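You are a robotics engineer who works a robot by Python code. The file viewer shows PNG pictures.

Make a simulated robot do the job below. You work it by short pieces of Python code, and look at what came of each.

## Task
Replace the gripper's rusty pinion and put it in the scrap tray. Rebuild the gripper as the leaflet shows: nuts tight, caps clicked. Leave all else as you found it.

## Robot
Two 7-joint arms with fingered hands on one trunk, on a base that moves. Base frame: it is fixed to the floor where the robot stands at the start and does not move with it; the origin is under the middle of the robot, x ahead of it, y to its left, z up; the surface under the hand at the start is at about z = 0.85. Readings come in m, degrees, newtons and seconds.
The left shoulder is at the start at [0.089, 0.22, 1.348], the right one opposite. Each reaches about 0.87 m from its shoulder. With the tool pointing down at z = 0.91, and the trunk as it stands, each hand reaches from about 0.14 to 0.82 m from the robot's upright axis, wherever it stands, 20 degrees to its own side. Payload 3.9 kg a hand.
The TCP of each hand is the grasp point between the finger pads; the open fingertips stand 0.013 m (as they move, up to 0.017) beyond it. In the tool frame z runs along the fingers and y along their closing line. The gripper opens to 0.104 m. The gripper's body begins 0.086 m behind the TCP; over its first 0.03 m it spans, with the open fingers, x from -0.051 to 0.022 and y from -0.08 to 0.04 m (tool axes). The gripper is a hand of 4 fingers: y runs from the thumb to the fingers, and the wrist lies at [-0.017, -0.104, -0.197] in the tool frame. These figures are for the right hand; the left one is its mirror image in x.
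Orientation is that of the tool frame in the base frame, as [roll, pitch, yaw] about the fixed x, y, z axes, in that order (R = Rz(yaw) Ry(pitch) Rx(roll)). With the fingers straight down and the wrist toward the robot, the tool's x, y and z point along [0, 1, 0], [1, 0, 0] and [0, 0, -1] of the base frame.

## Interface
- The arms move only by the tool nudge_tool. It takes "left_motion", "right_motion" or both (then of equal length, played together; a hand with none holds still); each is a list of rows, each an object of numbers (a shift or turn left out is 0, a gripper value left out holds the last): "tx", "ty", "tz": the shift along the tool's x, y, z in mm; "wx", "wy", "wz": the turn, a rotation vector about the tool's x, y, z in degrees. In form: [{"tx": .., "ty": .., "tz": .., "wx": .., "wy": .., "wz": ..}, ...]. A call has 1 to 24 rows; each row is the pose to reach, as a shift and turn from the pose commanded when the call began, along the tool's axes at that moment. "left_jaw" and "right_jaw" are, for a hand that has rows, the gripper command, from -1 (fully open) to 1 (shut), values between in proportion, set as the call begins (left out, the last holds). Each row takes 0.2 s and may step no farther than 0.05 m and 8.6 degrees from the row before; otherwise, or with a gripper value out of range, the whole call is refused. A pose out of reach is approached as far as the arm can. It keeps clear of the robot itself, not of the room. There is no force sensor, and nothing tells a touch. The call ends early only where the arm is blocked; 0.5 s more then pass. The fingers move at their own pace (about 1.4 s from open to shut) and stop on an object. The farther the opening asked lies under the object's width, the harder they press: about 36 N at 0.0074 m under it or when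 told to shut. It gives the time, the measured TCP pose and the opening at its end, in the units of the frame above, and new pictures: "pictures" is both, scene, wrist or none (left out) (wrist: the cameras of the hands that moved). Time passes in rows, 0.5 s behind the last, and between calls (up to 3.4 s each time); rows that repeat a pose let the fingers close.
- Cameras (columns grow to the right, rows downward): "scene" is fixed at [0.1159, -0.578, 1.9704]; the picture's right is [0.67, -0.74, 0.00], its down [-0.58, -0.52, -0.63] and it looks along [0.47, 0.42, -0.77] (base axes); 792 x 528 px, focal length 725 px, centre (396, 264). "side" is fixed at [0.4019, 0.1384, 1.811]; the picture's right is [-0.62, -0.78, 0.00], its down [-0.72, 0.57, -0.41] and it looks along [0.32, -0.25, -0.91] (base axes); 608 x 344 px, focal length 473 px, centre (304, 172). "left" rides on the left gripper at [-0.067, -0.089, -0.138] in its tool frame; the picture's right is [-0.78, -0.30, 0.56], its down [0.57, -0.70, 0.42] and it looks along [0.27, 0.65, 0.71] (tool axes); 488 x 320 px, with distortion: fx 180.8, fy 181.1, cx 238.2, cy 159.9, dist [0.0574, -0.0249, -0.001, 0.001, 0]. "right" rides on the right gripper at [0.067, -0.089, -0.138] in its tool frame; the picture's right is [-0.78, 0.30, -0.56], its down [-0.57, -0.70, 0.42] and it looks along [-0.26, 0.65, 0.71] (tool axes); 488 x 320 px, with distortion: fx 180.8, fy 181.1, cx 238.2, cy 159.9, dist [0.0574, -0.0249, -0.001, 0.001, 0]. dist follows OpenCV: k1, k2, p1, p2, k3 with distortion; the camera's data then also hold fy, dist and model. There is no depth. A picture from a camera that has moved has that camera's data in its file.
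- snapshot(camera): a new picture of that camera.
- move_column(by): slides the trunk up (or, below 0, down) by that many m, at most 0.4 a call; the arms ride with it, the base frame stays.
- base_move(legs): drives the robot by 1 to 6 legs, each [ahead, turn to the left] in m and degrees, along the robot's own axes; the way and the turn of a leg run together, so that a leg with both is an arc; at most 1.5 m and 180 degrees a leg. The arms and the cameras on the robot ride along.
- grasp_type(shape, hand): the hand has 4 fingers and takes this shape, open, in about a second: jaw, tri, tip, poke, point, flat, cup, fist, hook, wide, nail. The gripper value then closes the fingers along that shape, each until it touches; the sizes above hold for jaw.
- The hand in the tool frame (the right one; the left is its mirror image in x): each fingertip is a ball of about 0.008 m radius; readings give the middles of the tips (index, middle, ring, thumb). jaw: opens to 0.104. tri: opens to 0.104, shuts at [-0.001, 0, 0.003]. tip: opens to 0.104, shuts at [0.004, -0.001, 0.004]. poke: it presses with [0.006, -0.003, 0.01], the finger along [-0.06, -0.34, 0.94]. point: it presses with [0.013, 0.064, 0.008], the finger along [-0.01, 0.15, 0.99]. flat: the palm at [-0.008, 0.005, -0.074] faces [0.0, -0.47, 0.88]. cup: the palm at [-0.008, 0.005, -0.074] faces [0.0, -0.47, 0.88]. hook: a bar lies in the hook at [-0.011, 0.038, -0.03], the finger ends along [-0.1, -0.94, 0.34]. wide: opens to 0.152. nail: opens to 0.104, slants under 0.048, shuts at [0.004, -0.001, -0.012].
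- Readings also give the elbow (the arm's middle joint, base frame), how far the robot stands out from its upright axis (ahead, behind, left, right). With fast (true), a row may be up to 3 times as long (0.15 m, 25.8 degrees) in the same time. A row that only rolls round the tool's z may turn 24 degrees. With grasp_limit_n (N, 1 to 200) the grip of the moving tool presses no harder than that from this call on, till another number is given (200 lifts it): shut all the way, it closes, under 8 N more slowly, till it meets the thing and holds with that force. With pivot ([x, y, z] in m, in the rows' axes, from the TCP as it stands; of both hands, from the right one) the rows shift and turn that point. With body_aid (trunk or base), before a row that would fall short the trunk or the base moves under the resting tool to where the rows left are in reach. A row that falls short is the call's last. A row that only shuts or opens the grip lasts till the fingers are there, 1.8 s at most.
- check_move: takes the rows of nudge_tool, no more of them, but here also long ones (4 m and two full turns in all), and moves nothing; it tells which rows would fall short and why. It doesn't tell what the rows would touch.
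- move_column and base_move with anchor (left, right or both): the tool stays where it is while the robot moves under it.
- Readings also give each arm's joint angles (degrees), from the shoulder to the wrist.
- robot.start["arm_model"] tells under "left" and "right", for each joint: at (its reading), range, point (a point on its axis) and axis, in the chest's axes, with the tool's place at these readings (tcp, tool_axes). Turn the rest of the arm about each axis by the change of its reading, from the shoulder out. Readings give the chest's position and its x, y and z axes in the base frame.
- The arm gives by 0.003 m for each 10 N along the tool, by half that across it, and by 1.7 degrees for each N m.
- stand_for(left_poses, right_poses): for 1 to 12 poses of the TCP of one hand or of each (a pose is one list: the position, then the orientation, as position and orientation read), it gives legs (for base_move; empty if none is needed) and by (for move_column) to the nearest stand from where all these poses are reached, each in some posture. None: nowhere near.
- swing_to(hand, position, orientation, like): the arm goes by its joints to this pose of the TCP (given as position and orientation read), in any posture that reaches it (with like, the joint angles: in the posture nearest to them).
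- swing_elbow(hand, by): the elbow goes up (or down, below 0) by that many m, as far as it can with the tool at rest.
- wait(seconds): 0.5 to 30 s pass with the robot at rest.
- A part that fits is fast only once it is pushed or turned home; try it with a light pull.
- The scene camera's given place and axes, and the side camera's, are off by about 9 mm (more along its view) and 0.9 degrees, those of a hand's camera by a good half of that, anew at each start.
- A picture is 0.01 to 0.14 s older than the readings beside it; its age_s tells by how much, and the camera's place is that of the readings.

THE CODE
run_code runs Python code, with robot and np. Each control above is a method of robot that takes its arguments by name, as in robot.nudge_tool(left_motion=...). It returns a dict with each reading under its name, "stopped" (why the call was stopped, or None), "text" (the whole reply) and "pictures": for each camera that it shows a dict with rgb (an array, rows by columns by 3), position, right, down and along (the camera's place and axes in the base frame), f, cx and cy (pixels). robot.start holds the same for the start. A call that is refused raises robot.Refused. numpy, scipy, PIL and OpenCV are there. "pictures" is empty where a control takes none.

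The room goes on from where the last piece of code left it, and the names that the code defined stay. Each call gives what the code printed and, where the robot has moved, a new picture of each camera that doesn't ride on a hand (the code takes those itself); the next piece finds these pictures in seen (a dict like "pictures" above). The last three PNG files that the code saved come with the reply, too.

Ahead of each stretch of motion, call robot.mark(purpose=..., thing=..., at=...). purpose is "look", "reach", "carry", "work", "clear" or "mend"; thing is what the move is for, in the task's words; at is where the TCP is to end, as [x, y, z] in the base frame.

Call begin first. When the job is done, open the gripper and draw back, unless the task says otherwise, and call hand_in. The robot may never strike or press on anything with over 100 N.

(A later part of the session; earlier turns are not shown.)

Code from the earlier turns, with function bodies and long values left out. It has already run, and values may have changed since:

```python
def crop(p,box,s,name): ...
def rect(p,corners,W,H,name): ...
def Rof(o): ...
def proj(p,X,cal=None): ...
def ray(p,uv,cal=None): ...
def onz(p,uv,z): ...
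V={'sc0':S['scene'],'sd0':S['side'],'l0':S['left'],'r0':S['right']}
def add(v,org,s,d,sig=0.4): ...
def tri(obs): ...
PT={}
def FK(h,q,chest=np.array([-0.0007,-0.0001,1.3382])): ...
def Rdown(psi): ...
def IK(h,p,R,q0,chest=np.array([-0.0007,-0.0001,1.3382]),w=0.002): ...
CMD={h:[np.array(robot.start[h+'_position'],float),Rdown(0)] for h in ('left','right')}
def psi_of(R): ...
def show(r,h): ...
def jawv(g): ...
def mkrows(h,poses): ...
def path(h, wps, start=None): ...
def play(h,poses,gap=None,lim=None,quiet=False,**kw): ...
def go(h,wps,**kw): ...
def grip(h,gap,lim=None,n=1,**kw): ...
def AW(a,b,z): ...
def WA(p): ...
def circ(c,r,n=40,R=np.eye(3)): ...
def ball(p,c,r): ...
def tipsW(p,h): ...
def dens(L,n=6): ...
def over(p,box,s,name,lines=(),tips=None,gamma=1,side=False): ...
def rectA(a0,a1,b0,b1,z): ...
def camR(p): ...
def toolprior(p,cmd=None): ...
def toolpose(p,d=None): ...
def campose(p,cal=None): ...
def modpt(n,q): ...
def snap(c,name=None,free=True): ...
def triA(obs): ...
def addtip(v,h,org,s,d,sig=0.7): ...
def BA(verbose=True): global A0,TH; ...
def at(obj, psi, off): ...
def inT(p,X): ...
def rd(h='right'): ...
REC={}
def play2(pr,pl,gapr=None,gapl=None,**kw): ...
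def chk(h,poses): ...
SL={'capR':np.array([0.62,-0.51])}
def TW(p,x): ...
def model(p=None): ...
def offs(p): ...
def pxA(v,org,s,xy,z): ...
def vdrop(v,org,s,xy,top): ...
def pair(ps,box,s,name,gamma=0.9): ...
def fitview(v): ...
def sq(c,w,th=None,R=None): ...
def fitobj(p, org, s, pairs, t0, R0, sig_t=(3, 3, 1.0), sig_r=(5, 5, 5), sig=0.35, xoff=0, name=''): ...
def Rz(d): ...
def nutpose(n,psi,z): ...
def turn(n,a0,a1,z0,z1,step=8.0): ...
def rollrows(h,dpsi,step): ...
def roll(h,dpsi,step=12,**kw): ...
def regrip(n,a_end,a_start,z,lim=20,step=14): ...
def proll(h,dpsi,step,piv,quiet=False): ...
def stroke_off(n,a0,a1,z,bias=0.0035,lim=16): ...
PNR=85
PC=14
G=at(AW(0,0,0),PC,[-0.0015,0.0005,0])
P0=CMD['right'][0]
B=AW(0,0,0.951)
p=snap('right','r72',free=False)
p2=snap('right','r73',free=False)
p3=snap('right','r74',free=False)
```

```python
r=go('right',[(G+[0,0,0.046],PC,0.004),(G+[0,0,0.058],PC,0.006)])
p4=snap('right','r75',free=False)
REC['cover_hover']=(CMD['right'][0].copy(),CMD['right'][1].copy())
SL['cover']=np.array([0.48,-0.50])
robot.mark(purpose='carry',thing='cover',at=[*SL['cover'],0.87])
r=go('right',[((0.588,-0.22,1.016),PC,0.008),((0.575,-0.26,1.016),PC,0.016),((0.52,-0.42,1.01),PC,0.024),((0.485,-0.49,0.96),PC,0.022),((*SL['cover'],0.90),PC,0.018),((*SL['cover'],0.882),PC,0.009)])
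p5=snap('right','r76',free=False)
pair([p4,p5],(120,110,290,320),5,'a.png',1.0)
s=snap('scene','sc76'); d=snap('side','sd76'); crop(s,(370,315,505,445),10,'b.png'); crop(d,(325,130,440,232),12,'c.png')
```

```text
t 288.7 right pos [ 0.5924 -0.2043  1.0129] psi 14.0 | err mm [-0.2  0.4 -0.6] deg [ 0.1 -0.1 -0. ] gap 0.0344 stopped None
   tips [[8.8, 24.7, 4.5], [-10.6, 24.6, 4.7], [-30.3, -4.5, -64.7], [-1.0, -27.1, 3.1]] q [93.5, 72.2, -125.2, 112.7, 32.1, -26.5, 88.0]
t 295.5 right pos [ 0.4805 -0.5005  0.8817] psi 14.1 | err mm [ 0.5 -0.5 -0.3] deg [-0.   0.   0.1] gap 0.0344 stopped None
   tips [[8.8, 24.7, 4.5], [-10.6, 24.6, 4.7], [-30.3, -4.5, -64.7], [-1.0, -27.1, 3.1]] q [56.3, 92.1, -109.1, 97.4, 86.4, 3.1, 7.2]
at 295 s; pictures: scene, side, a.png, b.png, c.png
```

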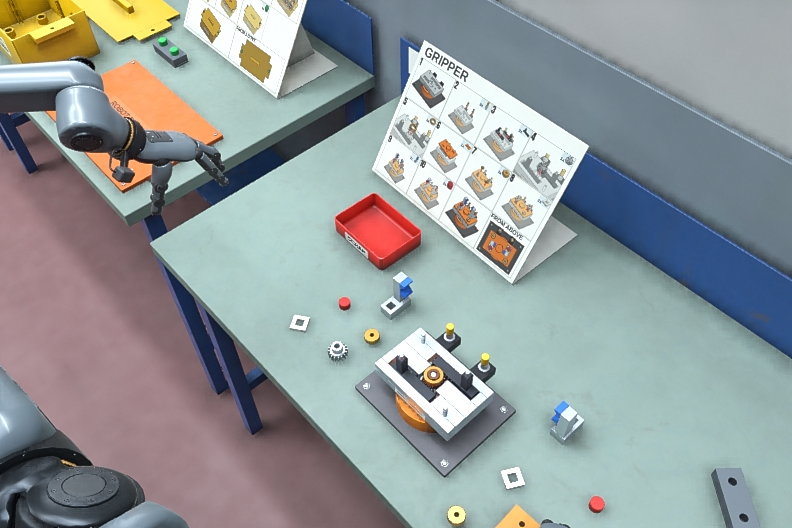

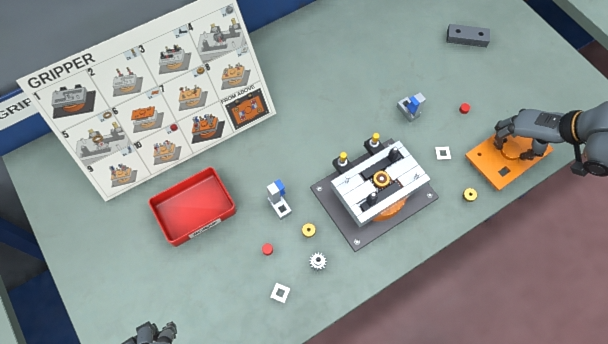

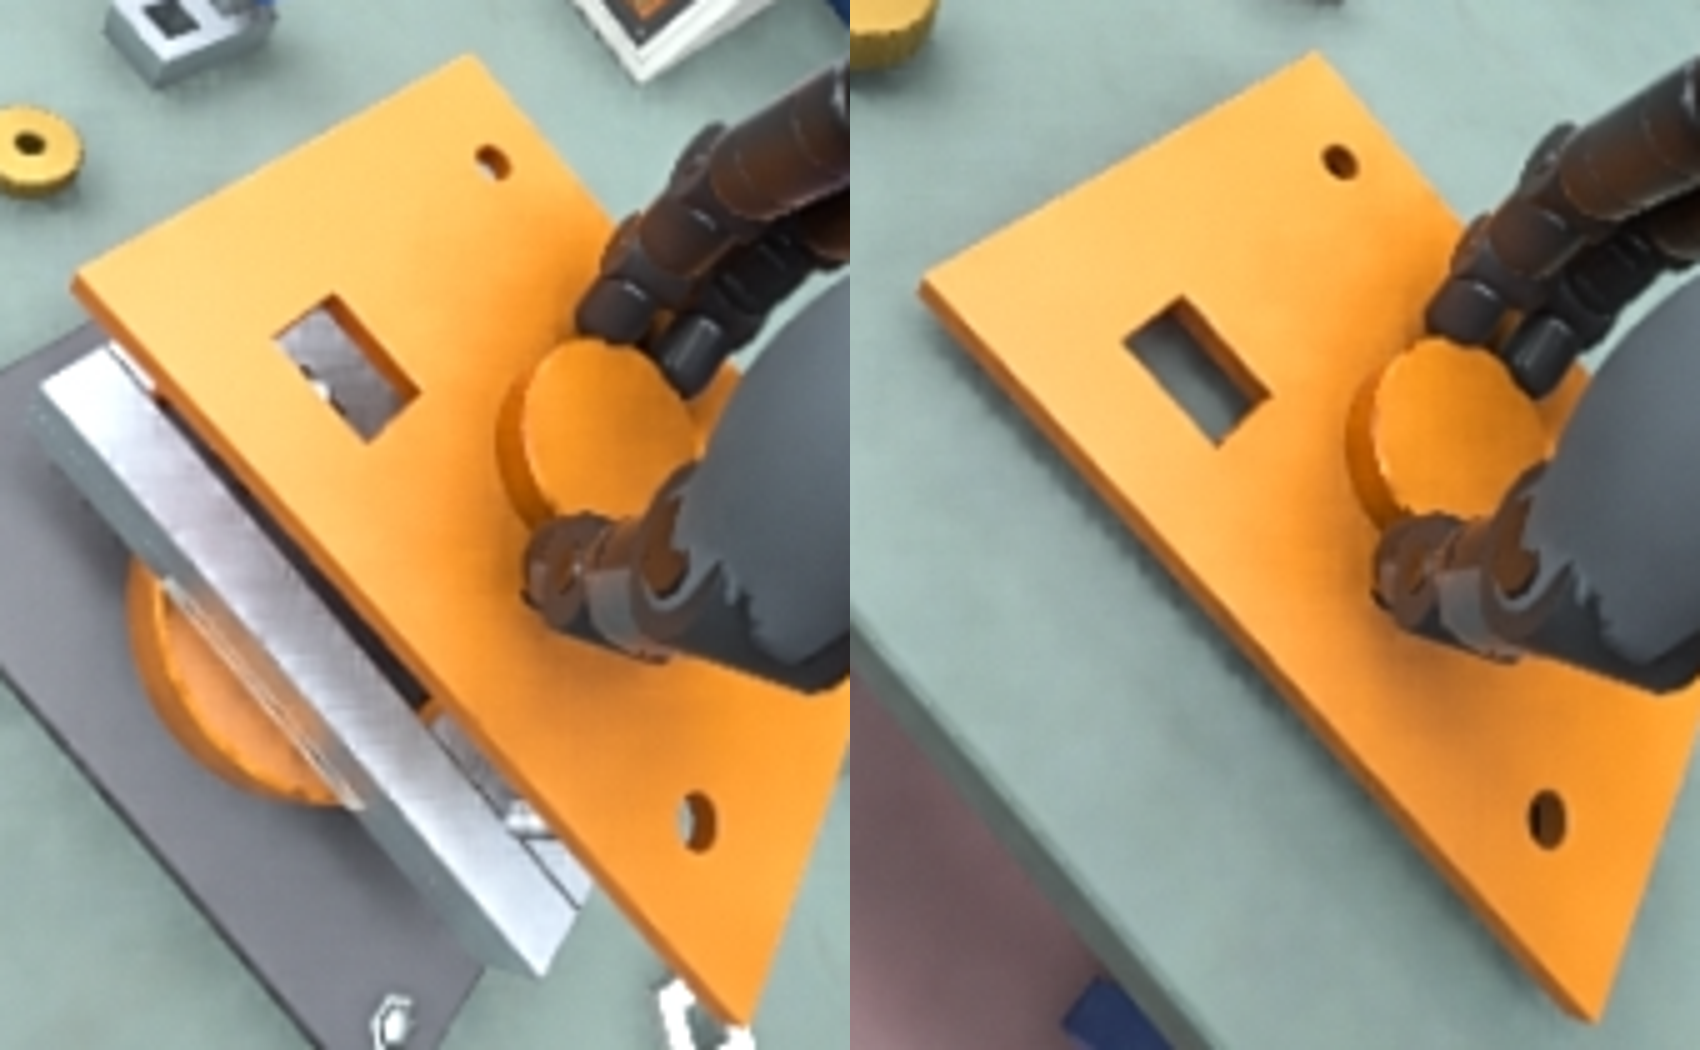

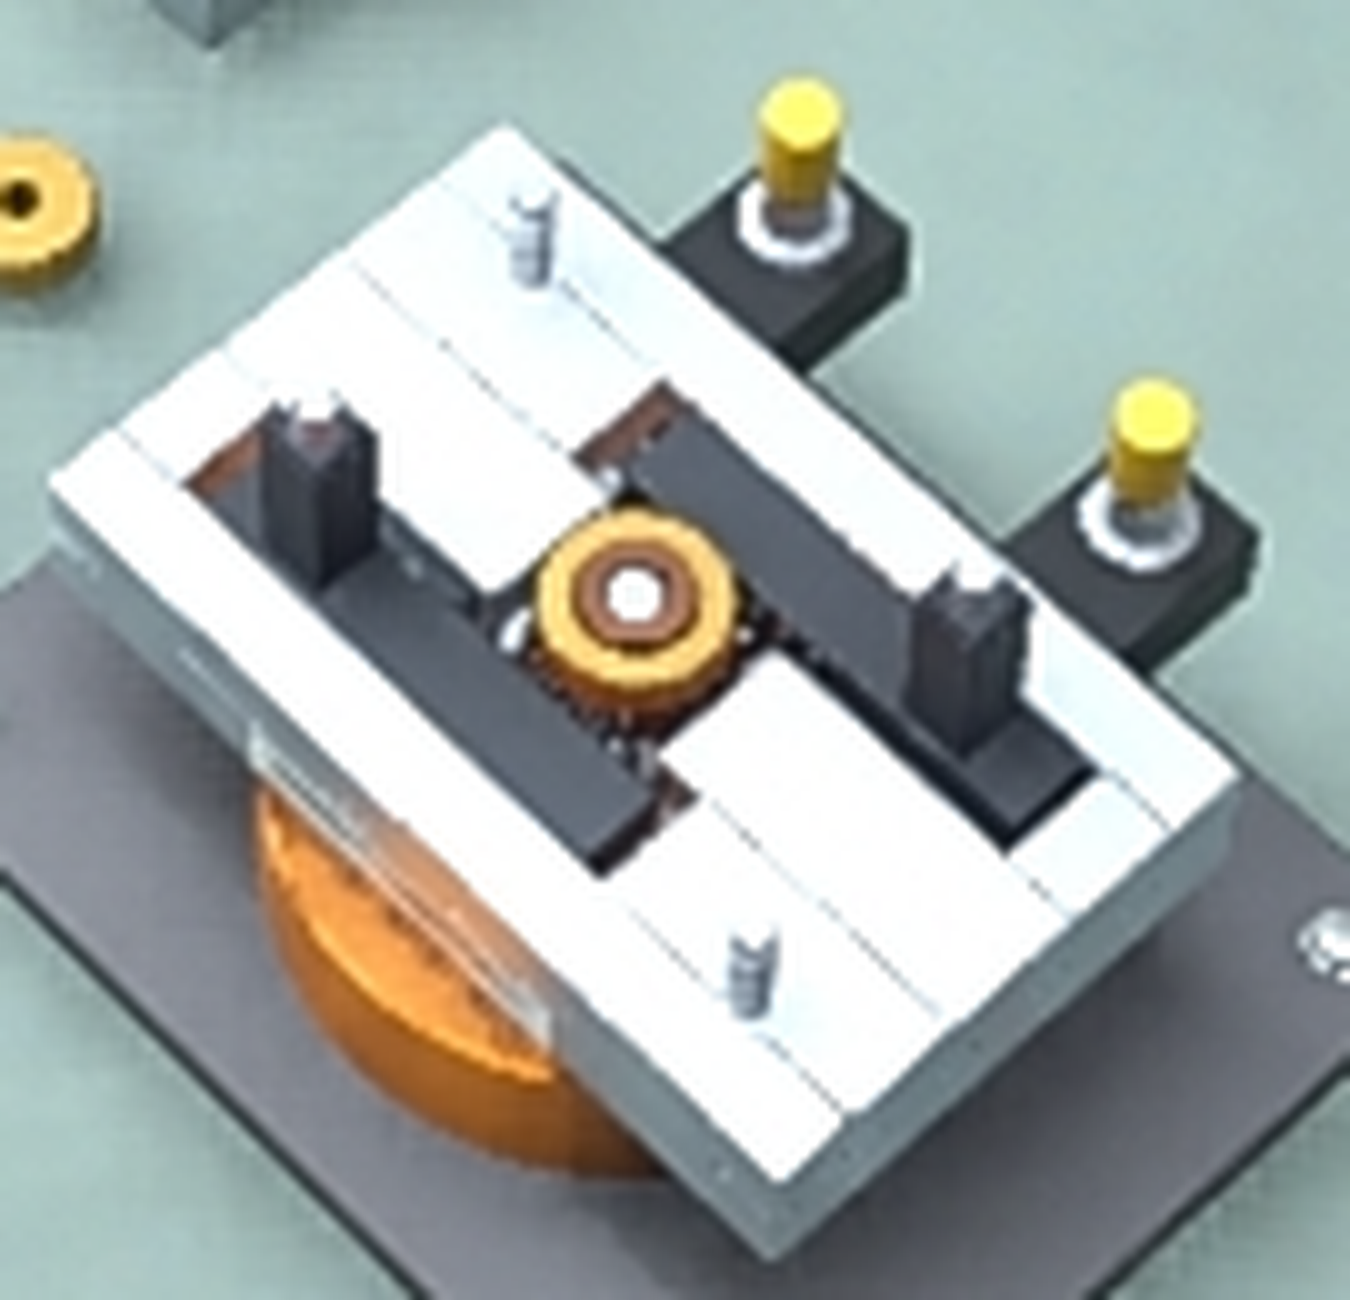

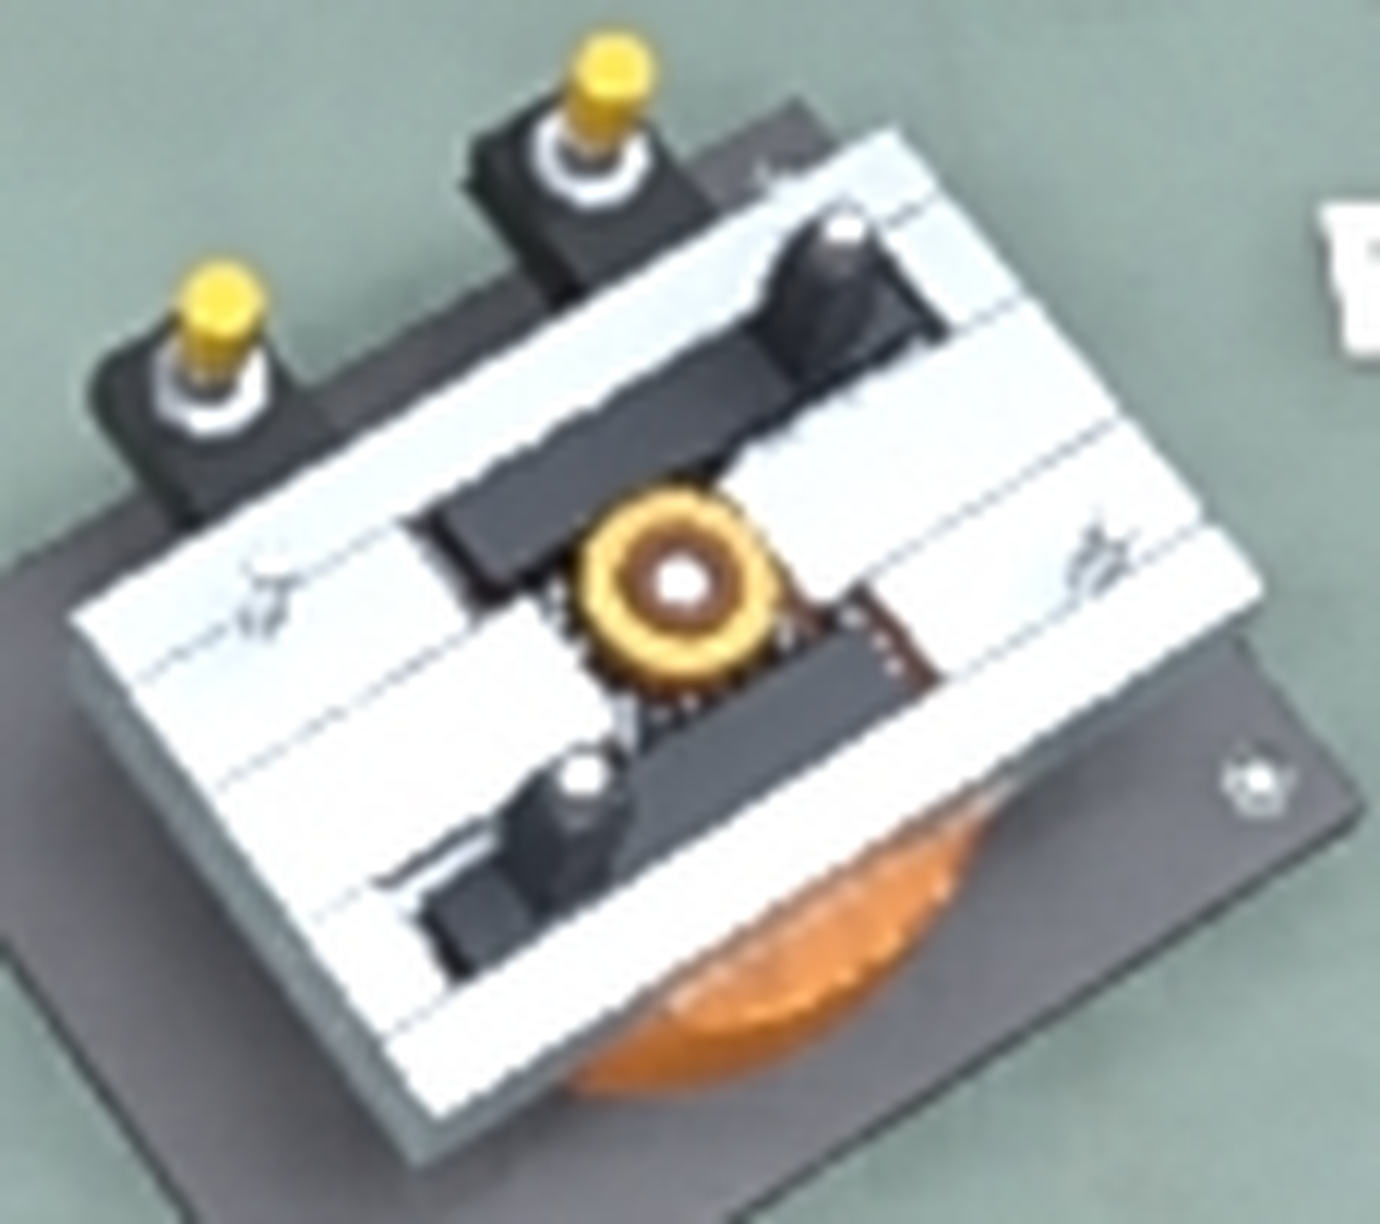

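```python
sc=('sc76',(370,315),10); sd=('sd76',(325,130),12)
print('shaft',triA([(*sc,(635,595)),(*sd,(680,581))]),'bush',triA([(*sc,(636,599)),(*sd,(680,583))]))
print('hNL',triA([(*sc,(47,481)),(*sd,(437,1122))]),'hFR',triA([(*sc,(1242,770)),(*sd,(893,124))]))
print('pinL',triA([(*sc,(312,403)),(*sd,(582,772))]),'pinR',triA([(*sc,(980,575)),(*sd,(847,227))]))
PB=-8
GL=at(AW(0,0,0),PB,[0.0015,0.0008,0]); GL[2]=0.95
pl=path('left',[((0.56,0.0,1.06),PB,0.045),((GL[0],GL[1]+0.02,1.02),PB,0.04),(GL+[0,0,0.04],PB,0.02)])
print(len(pl)); chk('left',pl+[(GL,Rdown(PB))])
chk('left',[(GL+[0,0,0.05],Rdown(PB)),(np.array([0.50,-0.03,0.95]),Rdown(PB)),(np.array([0.50,-0.03,0.863]),Rdown(PB)),(np.array([0.557,-0.016,0.875]),Rdown(PB)),(np.array([0.6,0.0,0.97]),Rdown(PB)),(np.array([0.80,0.12,0.93]),Rdown(-5)),(np.array([0.80,0.12,0.885]),Rdown(-5))])
```

```text
shaft [ -0.2  -0.1 942.5] bush [ -0.1  -0.3 941.4]
hNL [-52.1  84.9 933. ] hFR [ 51.7 -85.3 934. ]
pinL [-28.   45.6 977.7] pinR [ 27.2 -47.5 976.1]
14
every row is in reach
left fingertips at the last pose, as now bent (base frame): [[0.65, -0.227, 0.947], [0.654, -0.205, 0.946], [0.657, -0.181, 0.95], [0.533, -0.199, 0.949]]
left hand would fall short: row 6, 7 (row 6: joint 7 at its end (1 is at the shoulder); short by 0.025 m and 0.0 degrees; the last pose is in reach with the trunk moved by -0.1 m; with body_aid the robot looks for a place from which the rows are in reach)
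left fingertips at the last pose, as now bent (base frame): [[0.858, 0.103, 0.882], [0.861, 0.126, 0.881], [0.863, 0.15, 0.885], [0.741, 0.125, 0.884]]
at 295 s; pictures: scene, side
```

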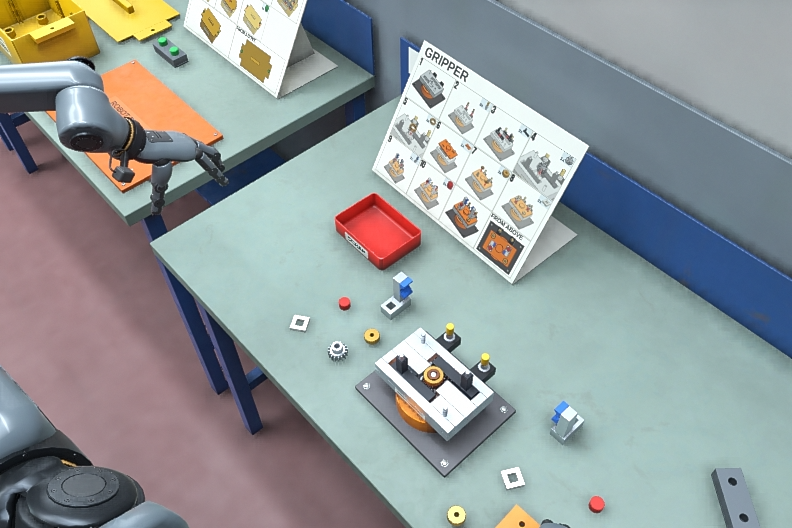

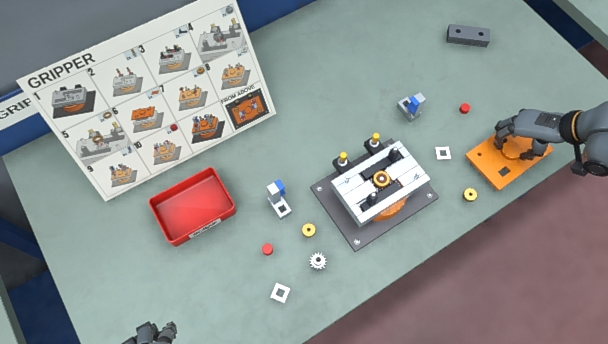

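```python
from PIL import Image
sc=snap('scene','sc77'); sd=snap('side','sd77'); l=snap('left','l77')
Image.fromarray(sc['rgb']).resize((1584,1056),Image.LANCZOS).save('a.png')
Image.fromarray(sd['rgb']).resize((1520,860),Image.LANCZOS).save('b.png')
Image.fromarray(l['rgb']).resize((1464,960),Image.LANCZOS).save('c.png')
```

```text
at 295 s; pictures: a.png, b.png, c.png
```

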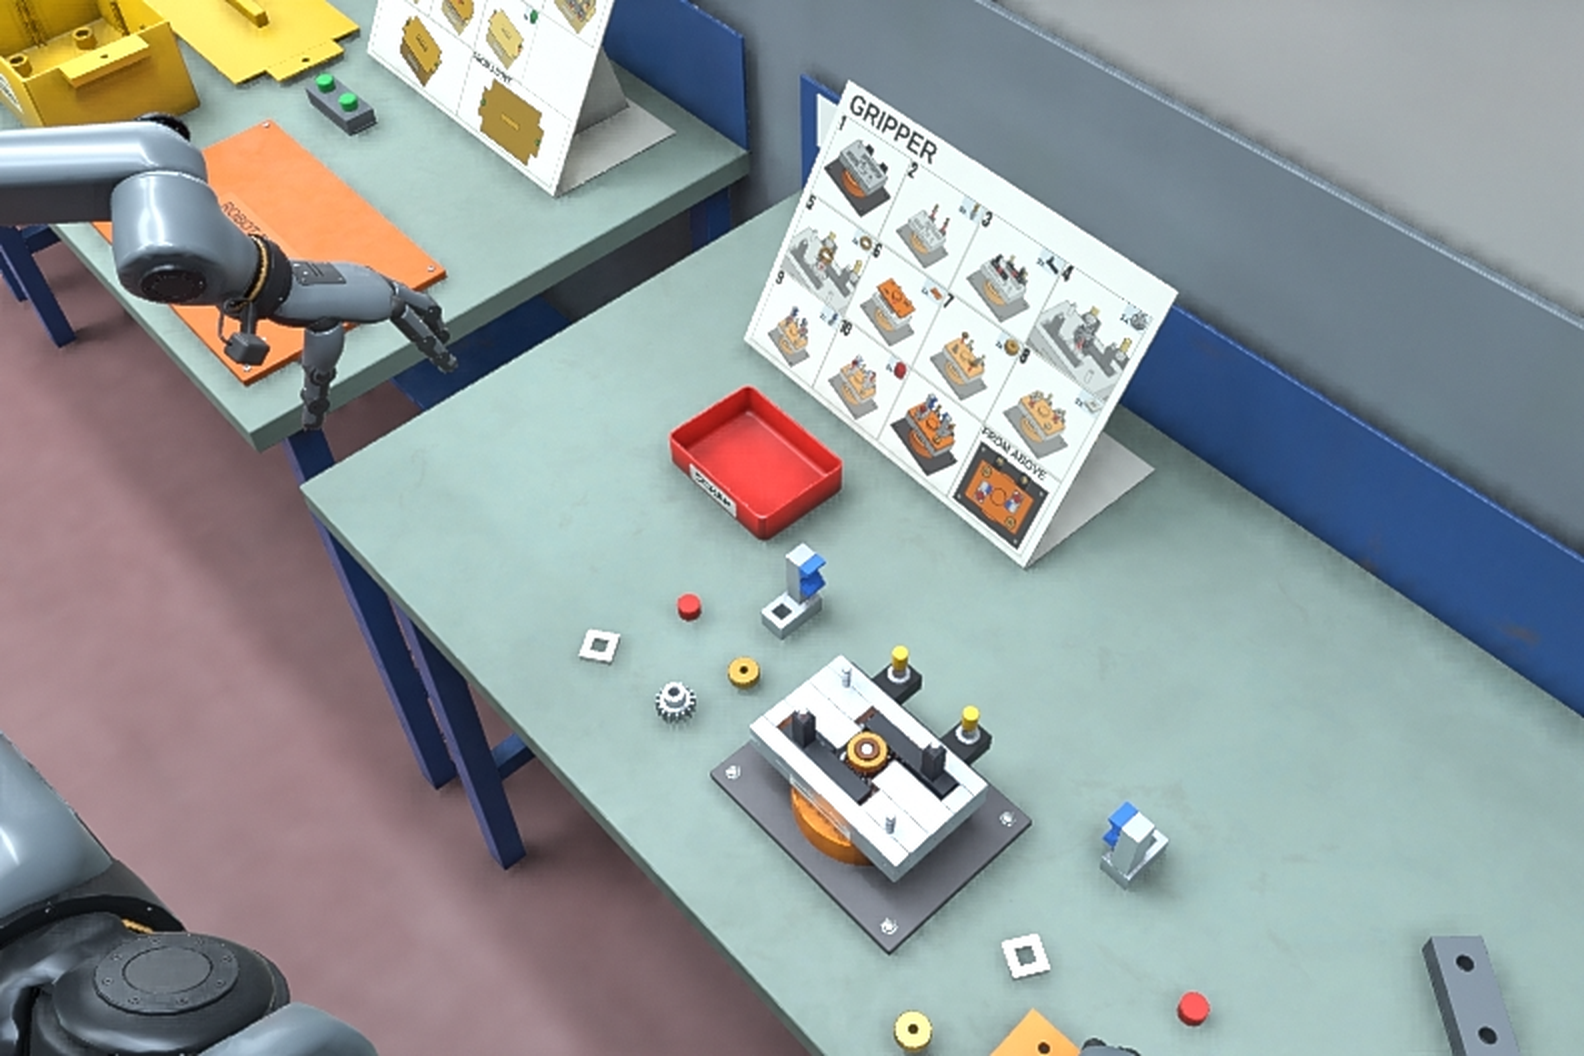

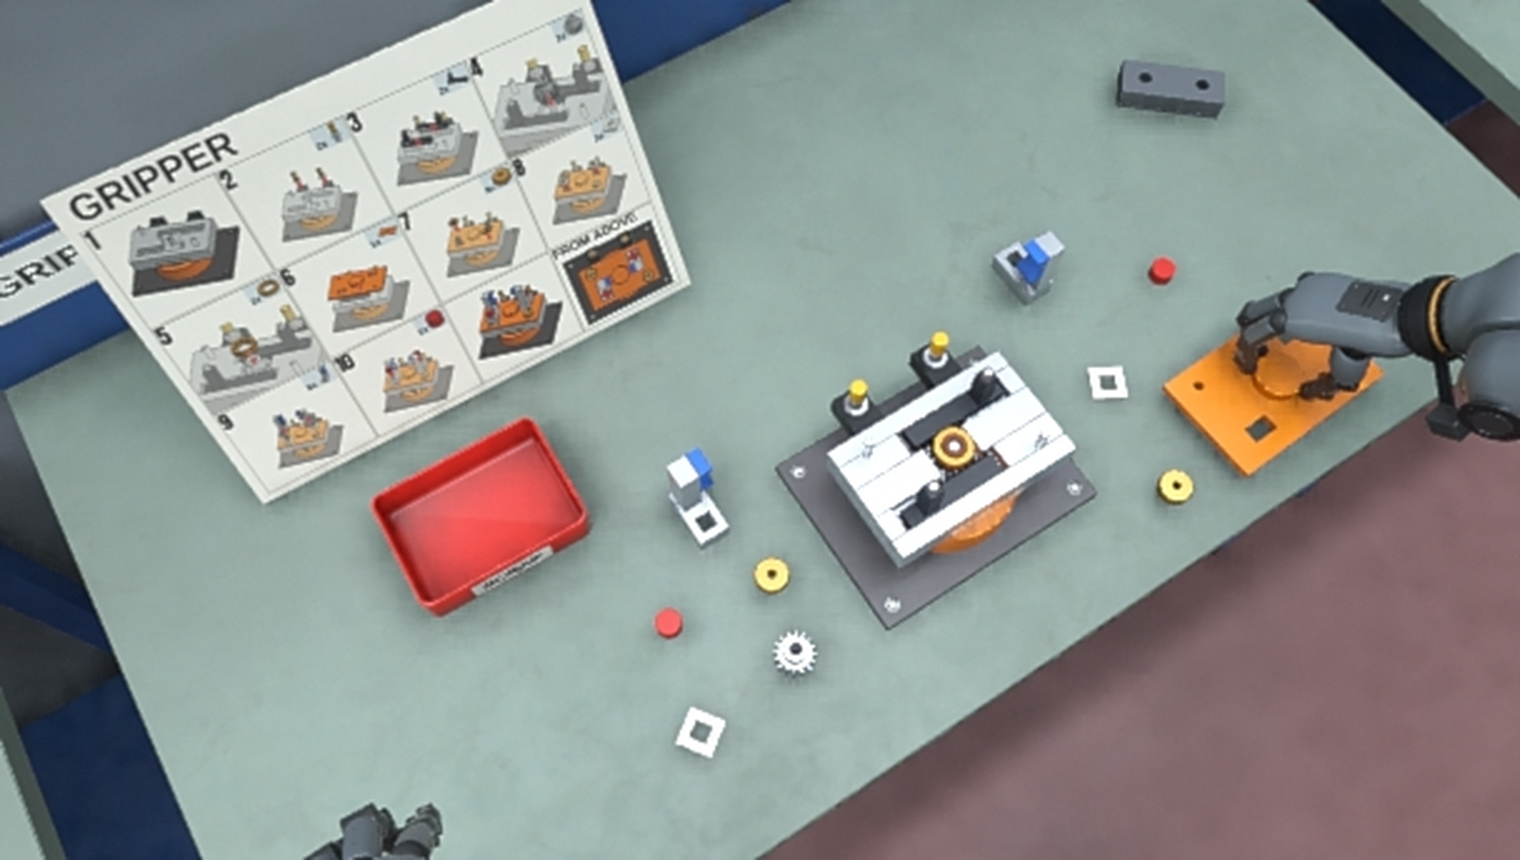

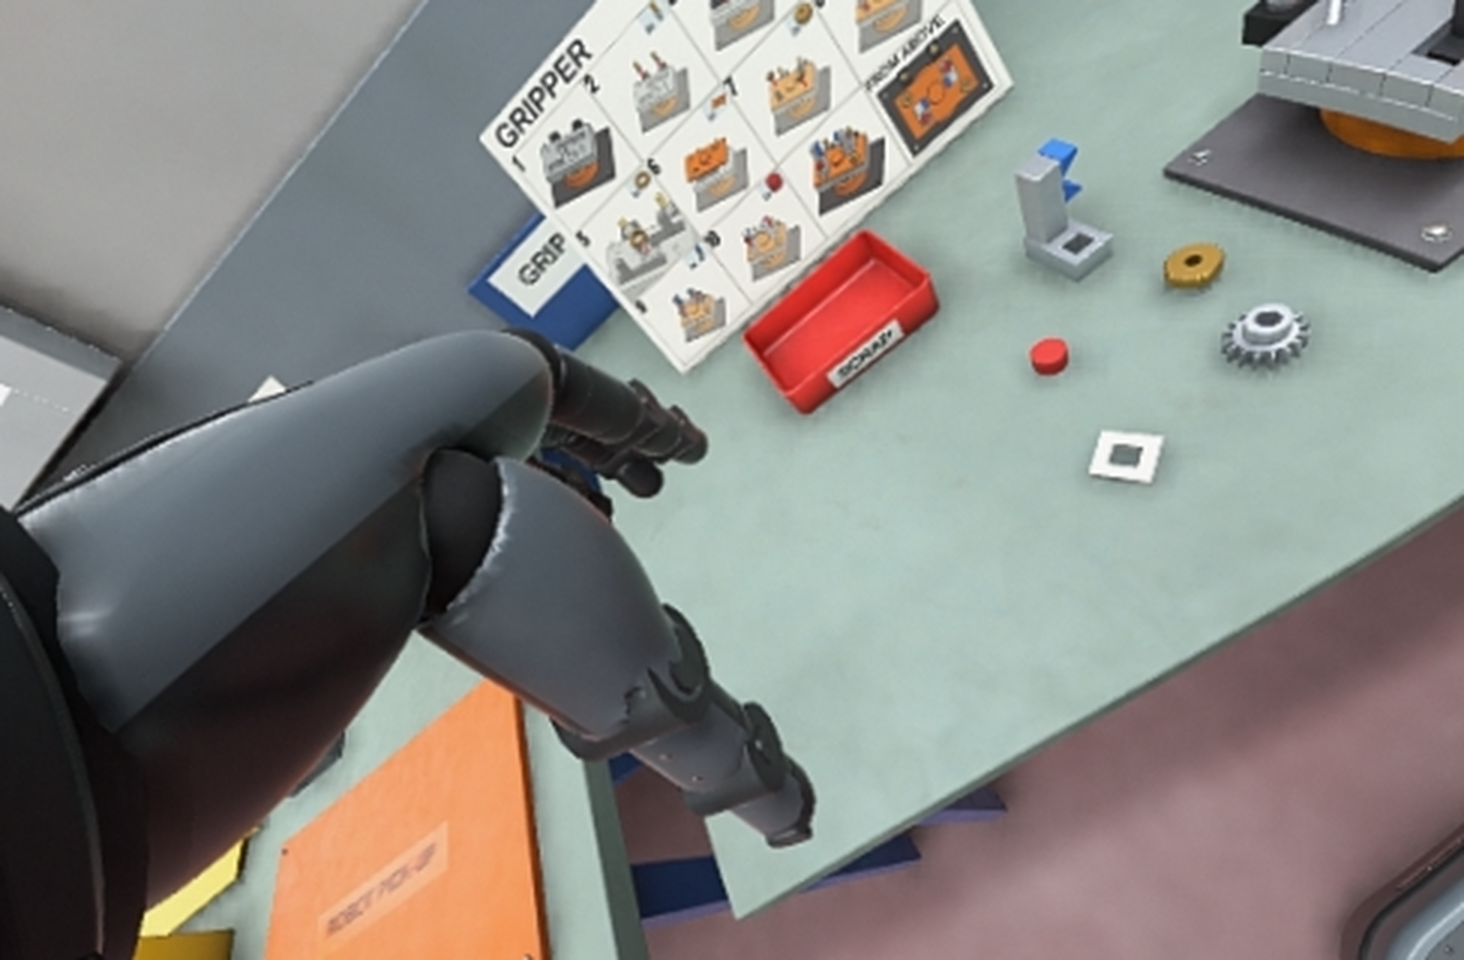

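```python
crop(sc,(385,335,485,425),10,'a.png')
crop(sd,(345,145,420,215),13,'b.png')
```

```text
at 295 s; pictures: a.png, b.png
```

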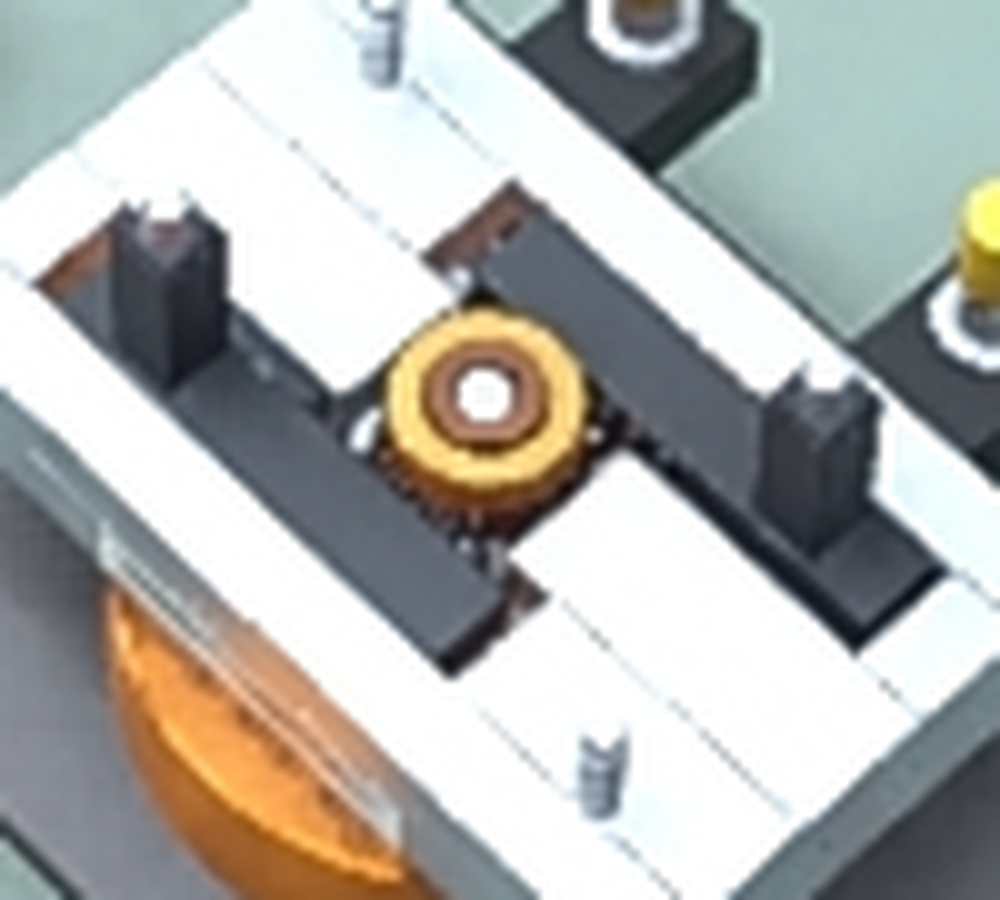

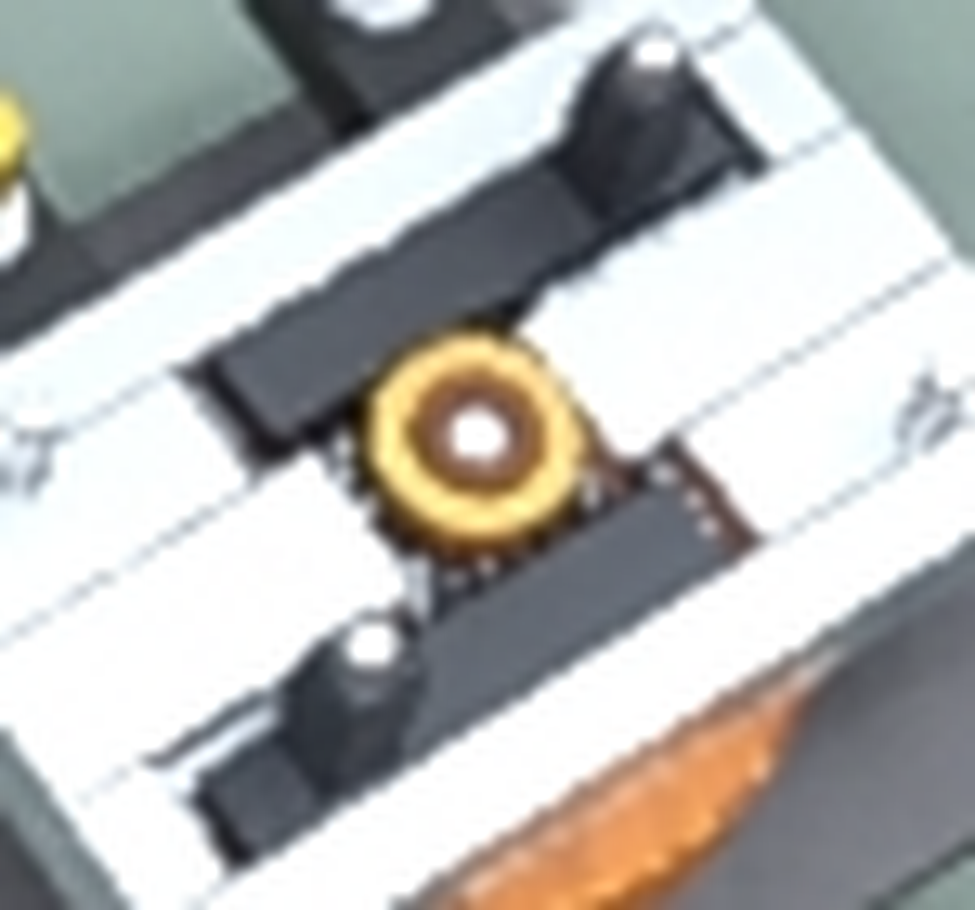

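```python
r=snap('right','r77')
Image.fromarray(r['rgb']).resize((1464,960),Image.LANCZOS).save('a.png')
print(proj(r,AW(0,0,0.944)))
Image.fromarray(V['r75']['rgb']).resize((1464,960),Image.LANCZOS).save('b.png')
```

```text
[ 131.8227 -101.8737]
at 295 s; pictures: a.png, b.png
```

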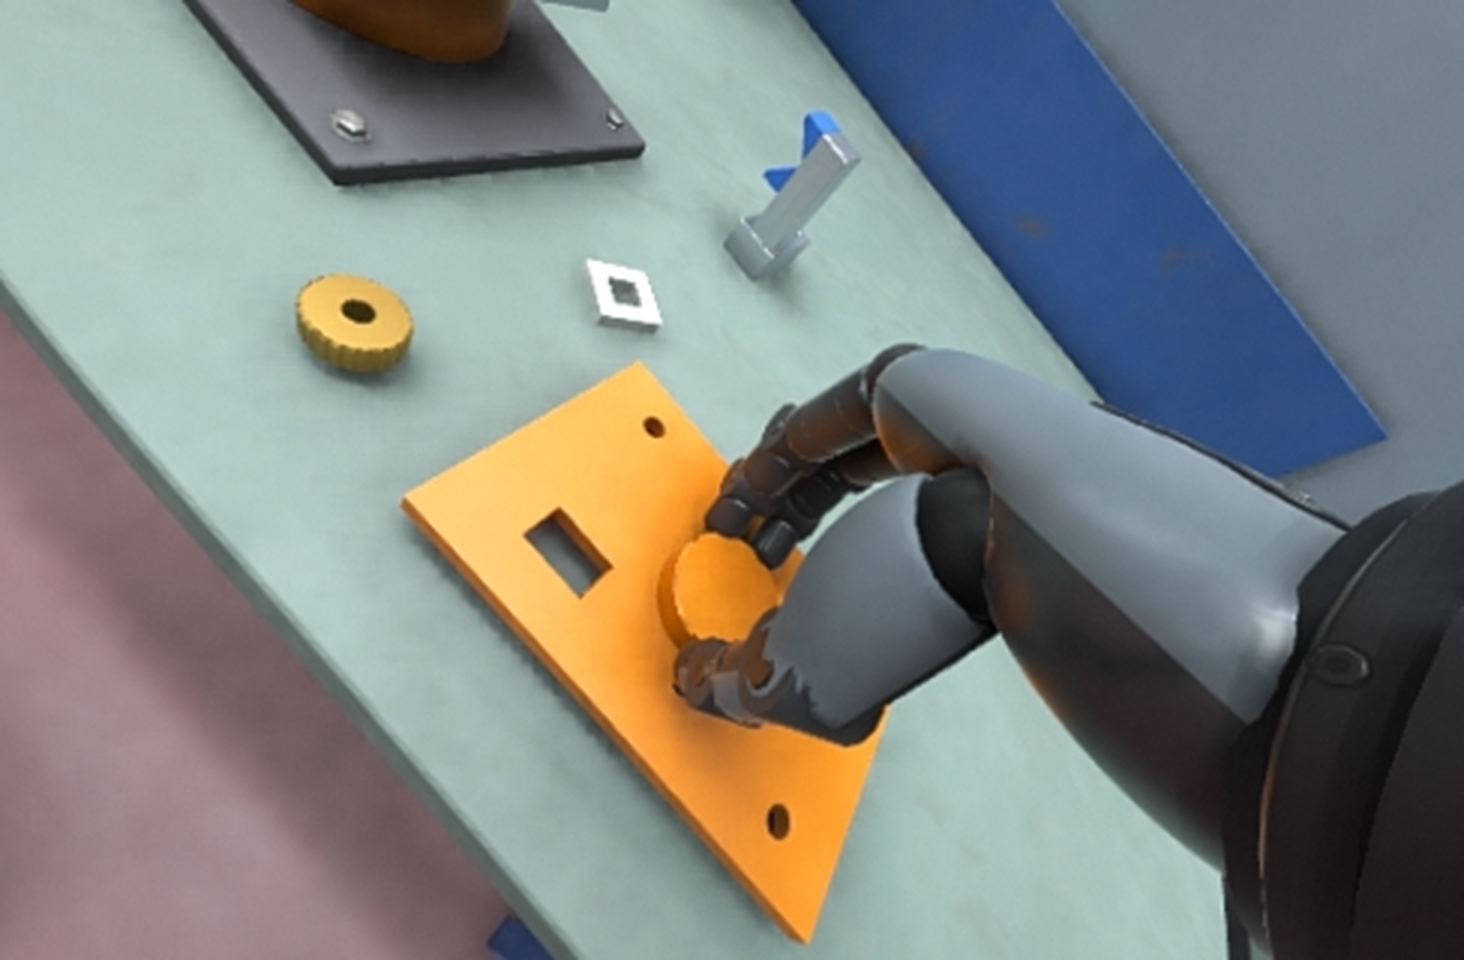

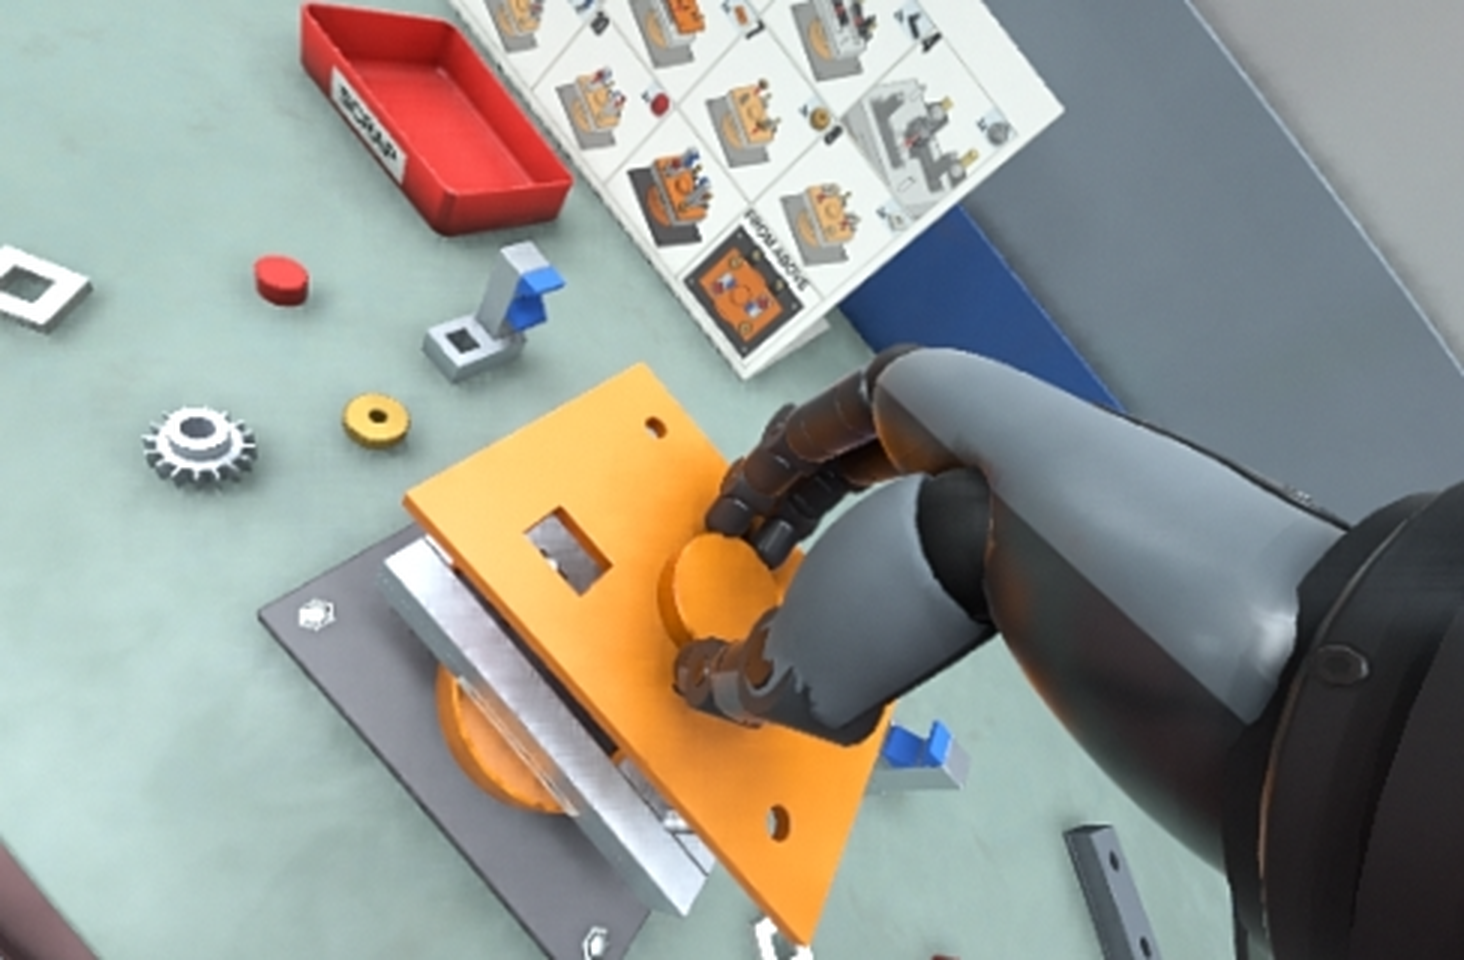

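```python
GL=at(AW(0,0,0.95),PB,[0.0015,0.0008,0]); print(GL)
robot.mark(purpose='reach',thing='bronze bush',at=[float(x) for x in GL])
mid=np.array([0.565,-0.04,1.035])
pl=path('left',[(mid,PB,0.04)])
pr=path('right',[([0.48,-0.50,0.8700],None,0.002)])
print(len(pl),len(pr))
play2(pr,pl)
l=snap('left','l78'); r=snap('right','r78')
Image.fromarray(l['rgb']).resize((1952,1280),Image.LANCZOS).save('a.png')
pair([V['r77'],r],(120,110,290,320),4,'b.png')
```

```text
[ 0.5925 -0.2074  0.95  ]
8 6
t 297.6 right pos [ 0.4803 -0.5002  0.8726] psi 14.0 | err mm [ 0.3 -0.2  2.6] deg [-0.1 -0.1  0. ] gap 0.0344 stopped None
   tips [[8.4, 23.9, 4.4], [-10.6, 24.6, 4.7], [-30.3, -4.5, -64.7], [-1.1, -26.8, 3.4]] q [54.8, 90.5, -108.2, 95.8, 88.9, 3.5, 4.8]
t 297.6 left pos [ 0.5666 -0.0381  1.0362] psi -8.1 | err mm [1.6 1.9 1.2] deg [ 0.1 -0.1 -0.1] gap 0.1035 stopped None
   tips [[-11.5, 58.2, 2.9], [10.9, 60.2, 4.5], [34.5, 60.2, 0.0], [0.1, -59.9, 1.1]] q [62.1, 34.6, -59.5, 93.8, -141.3, 75.8, -119.8]
at 298 s; pictures: scene, side, a.png, b.png
```

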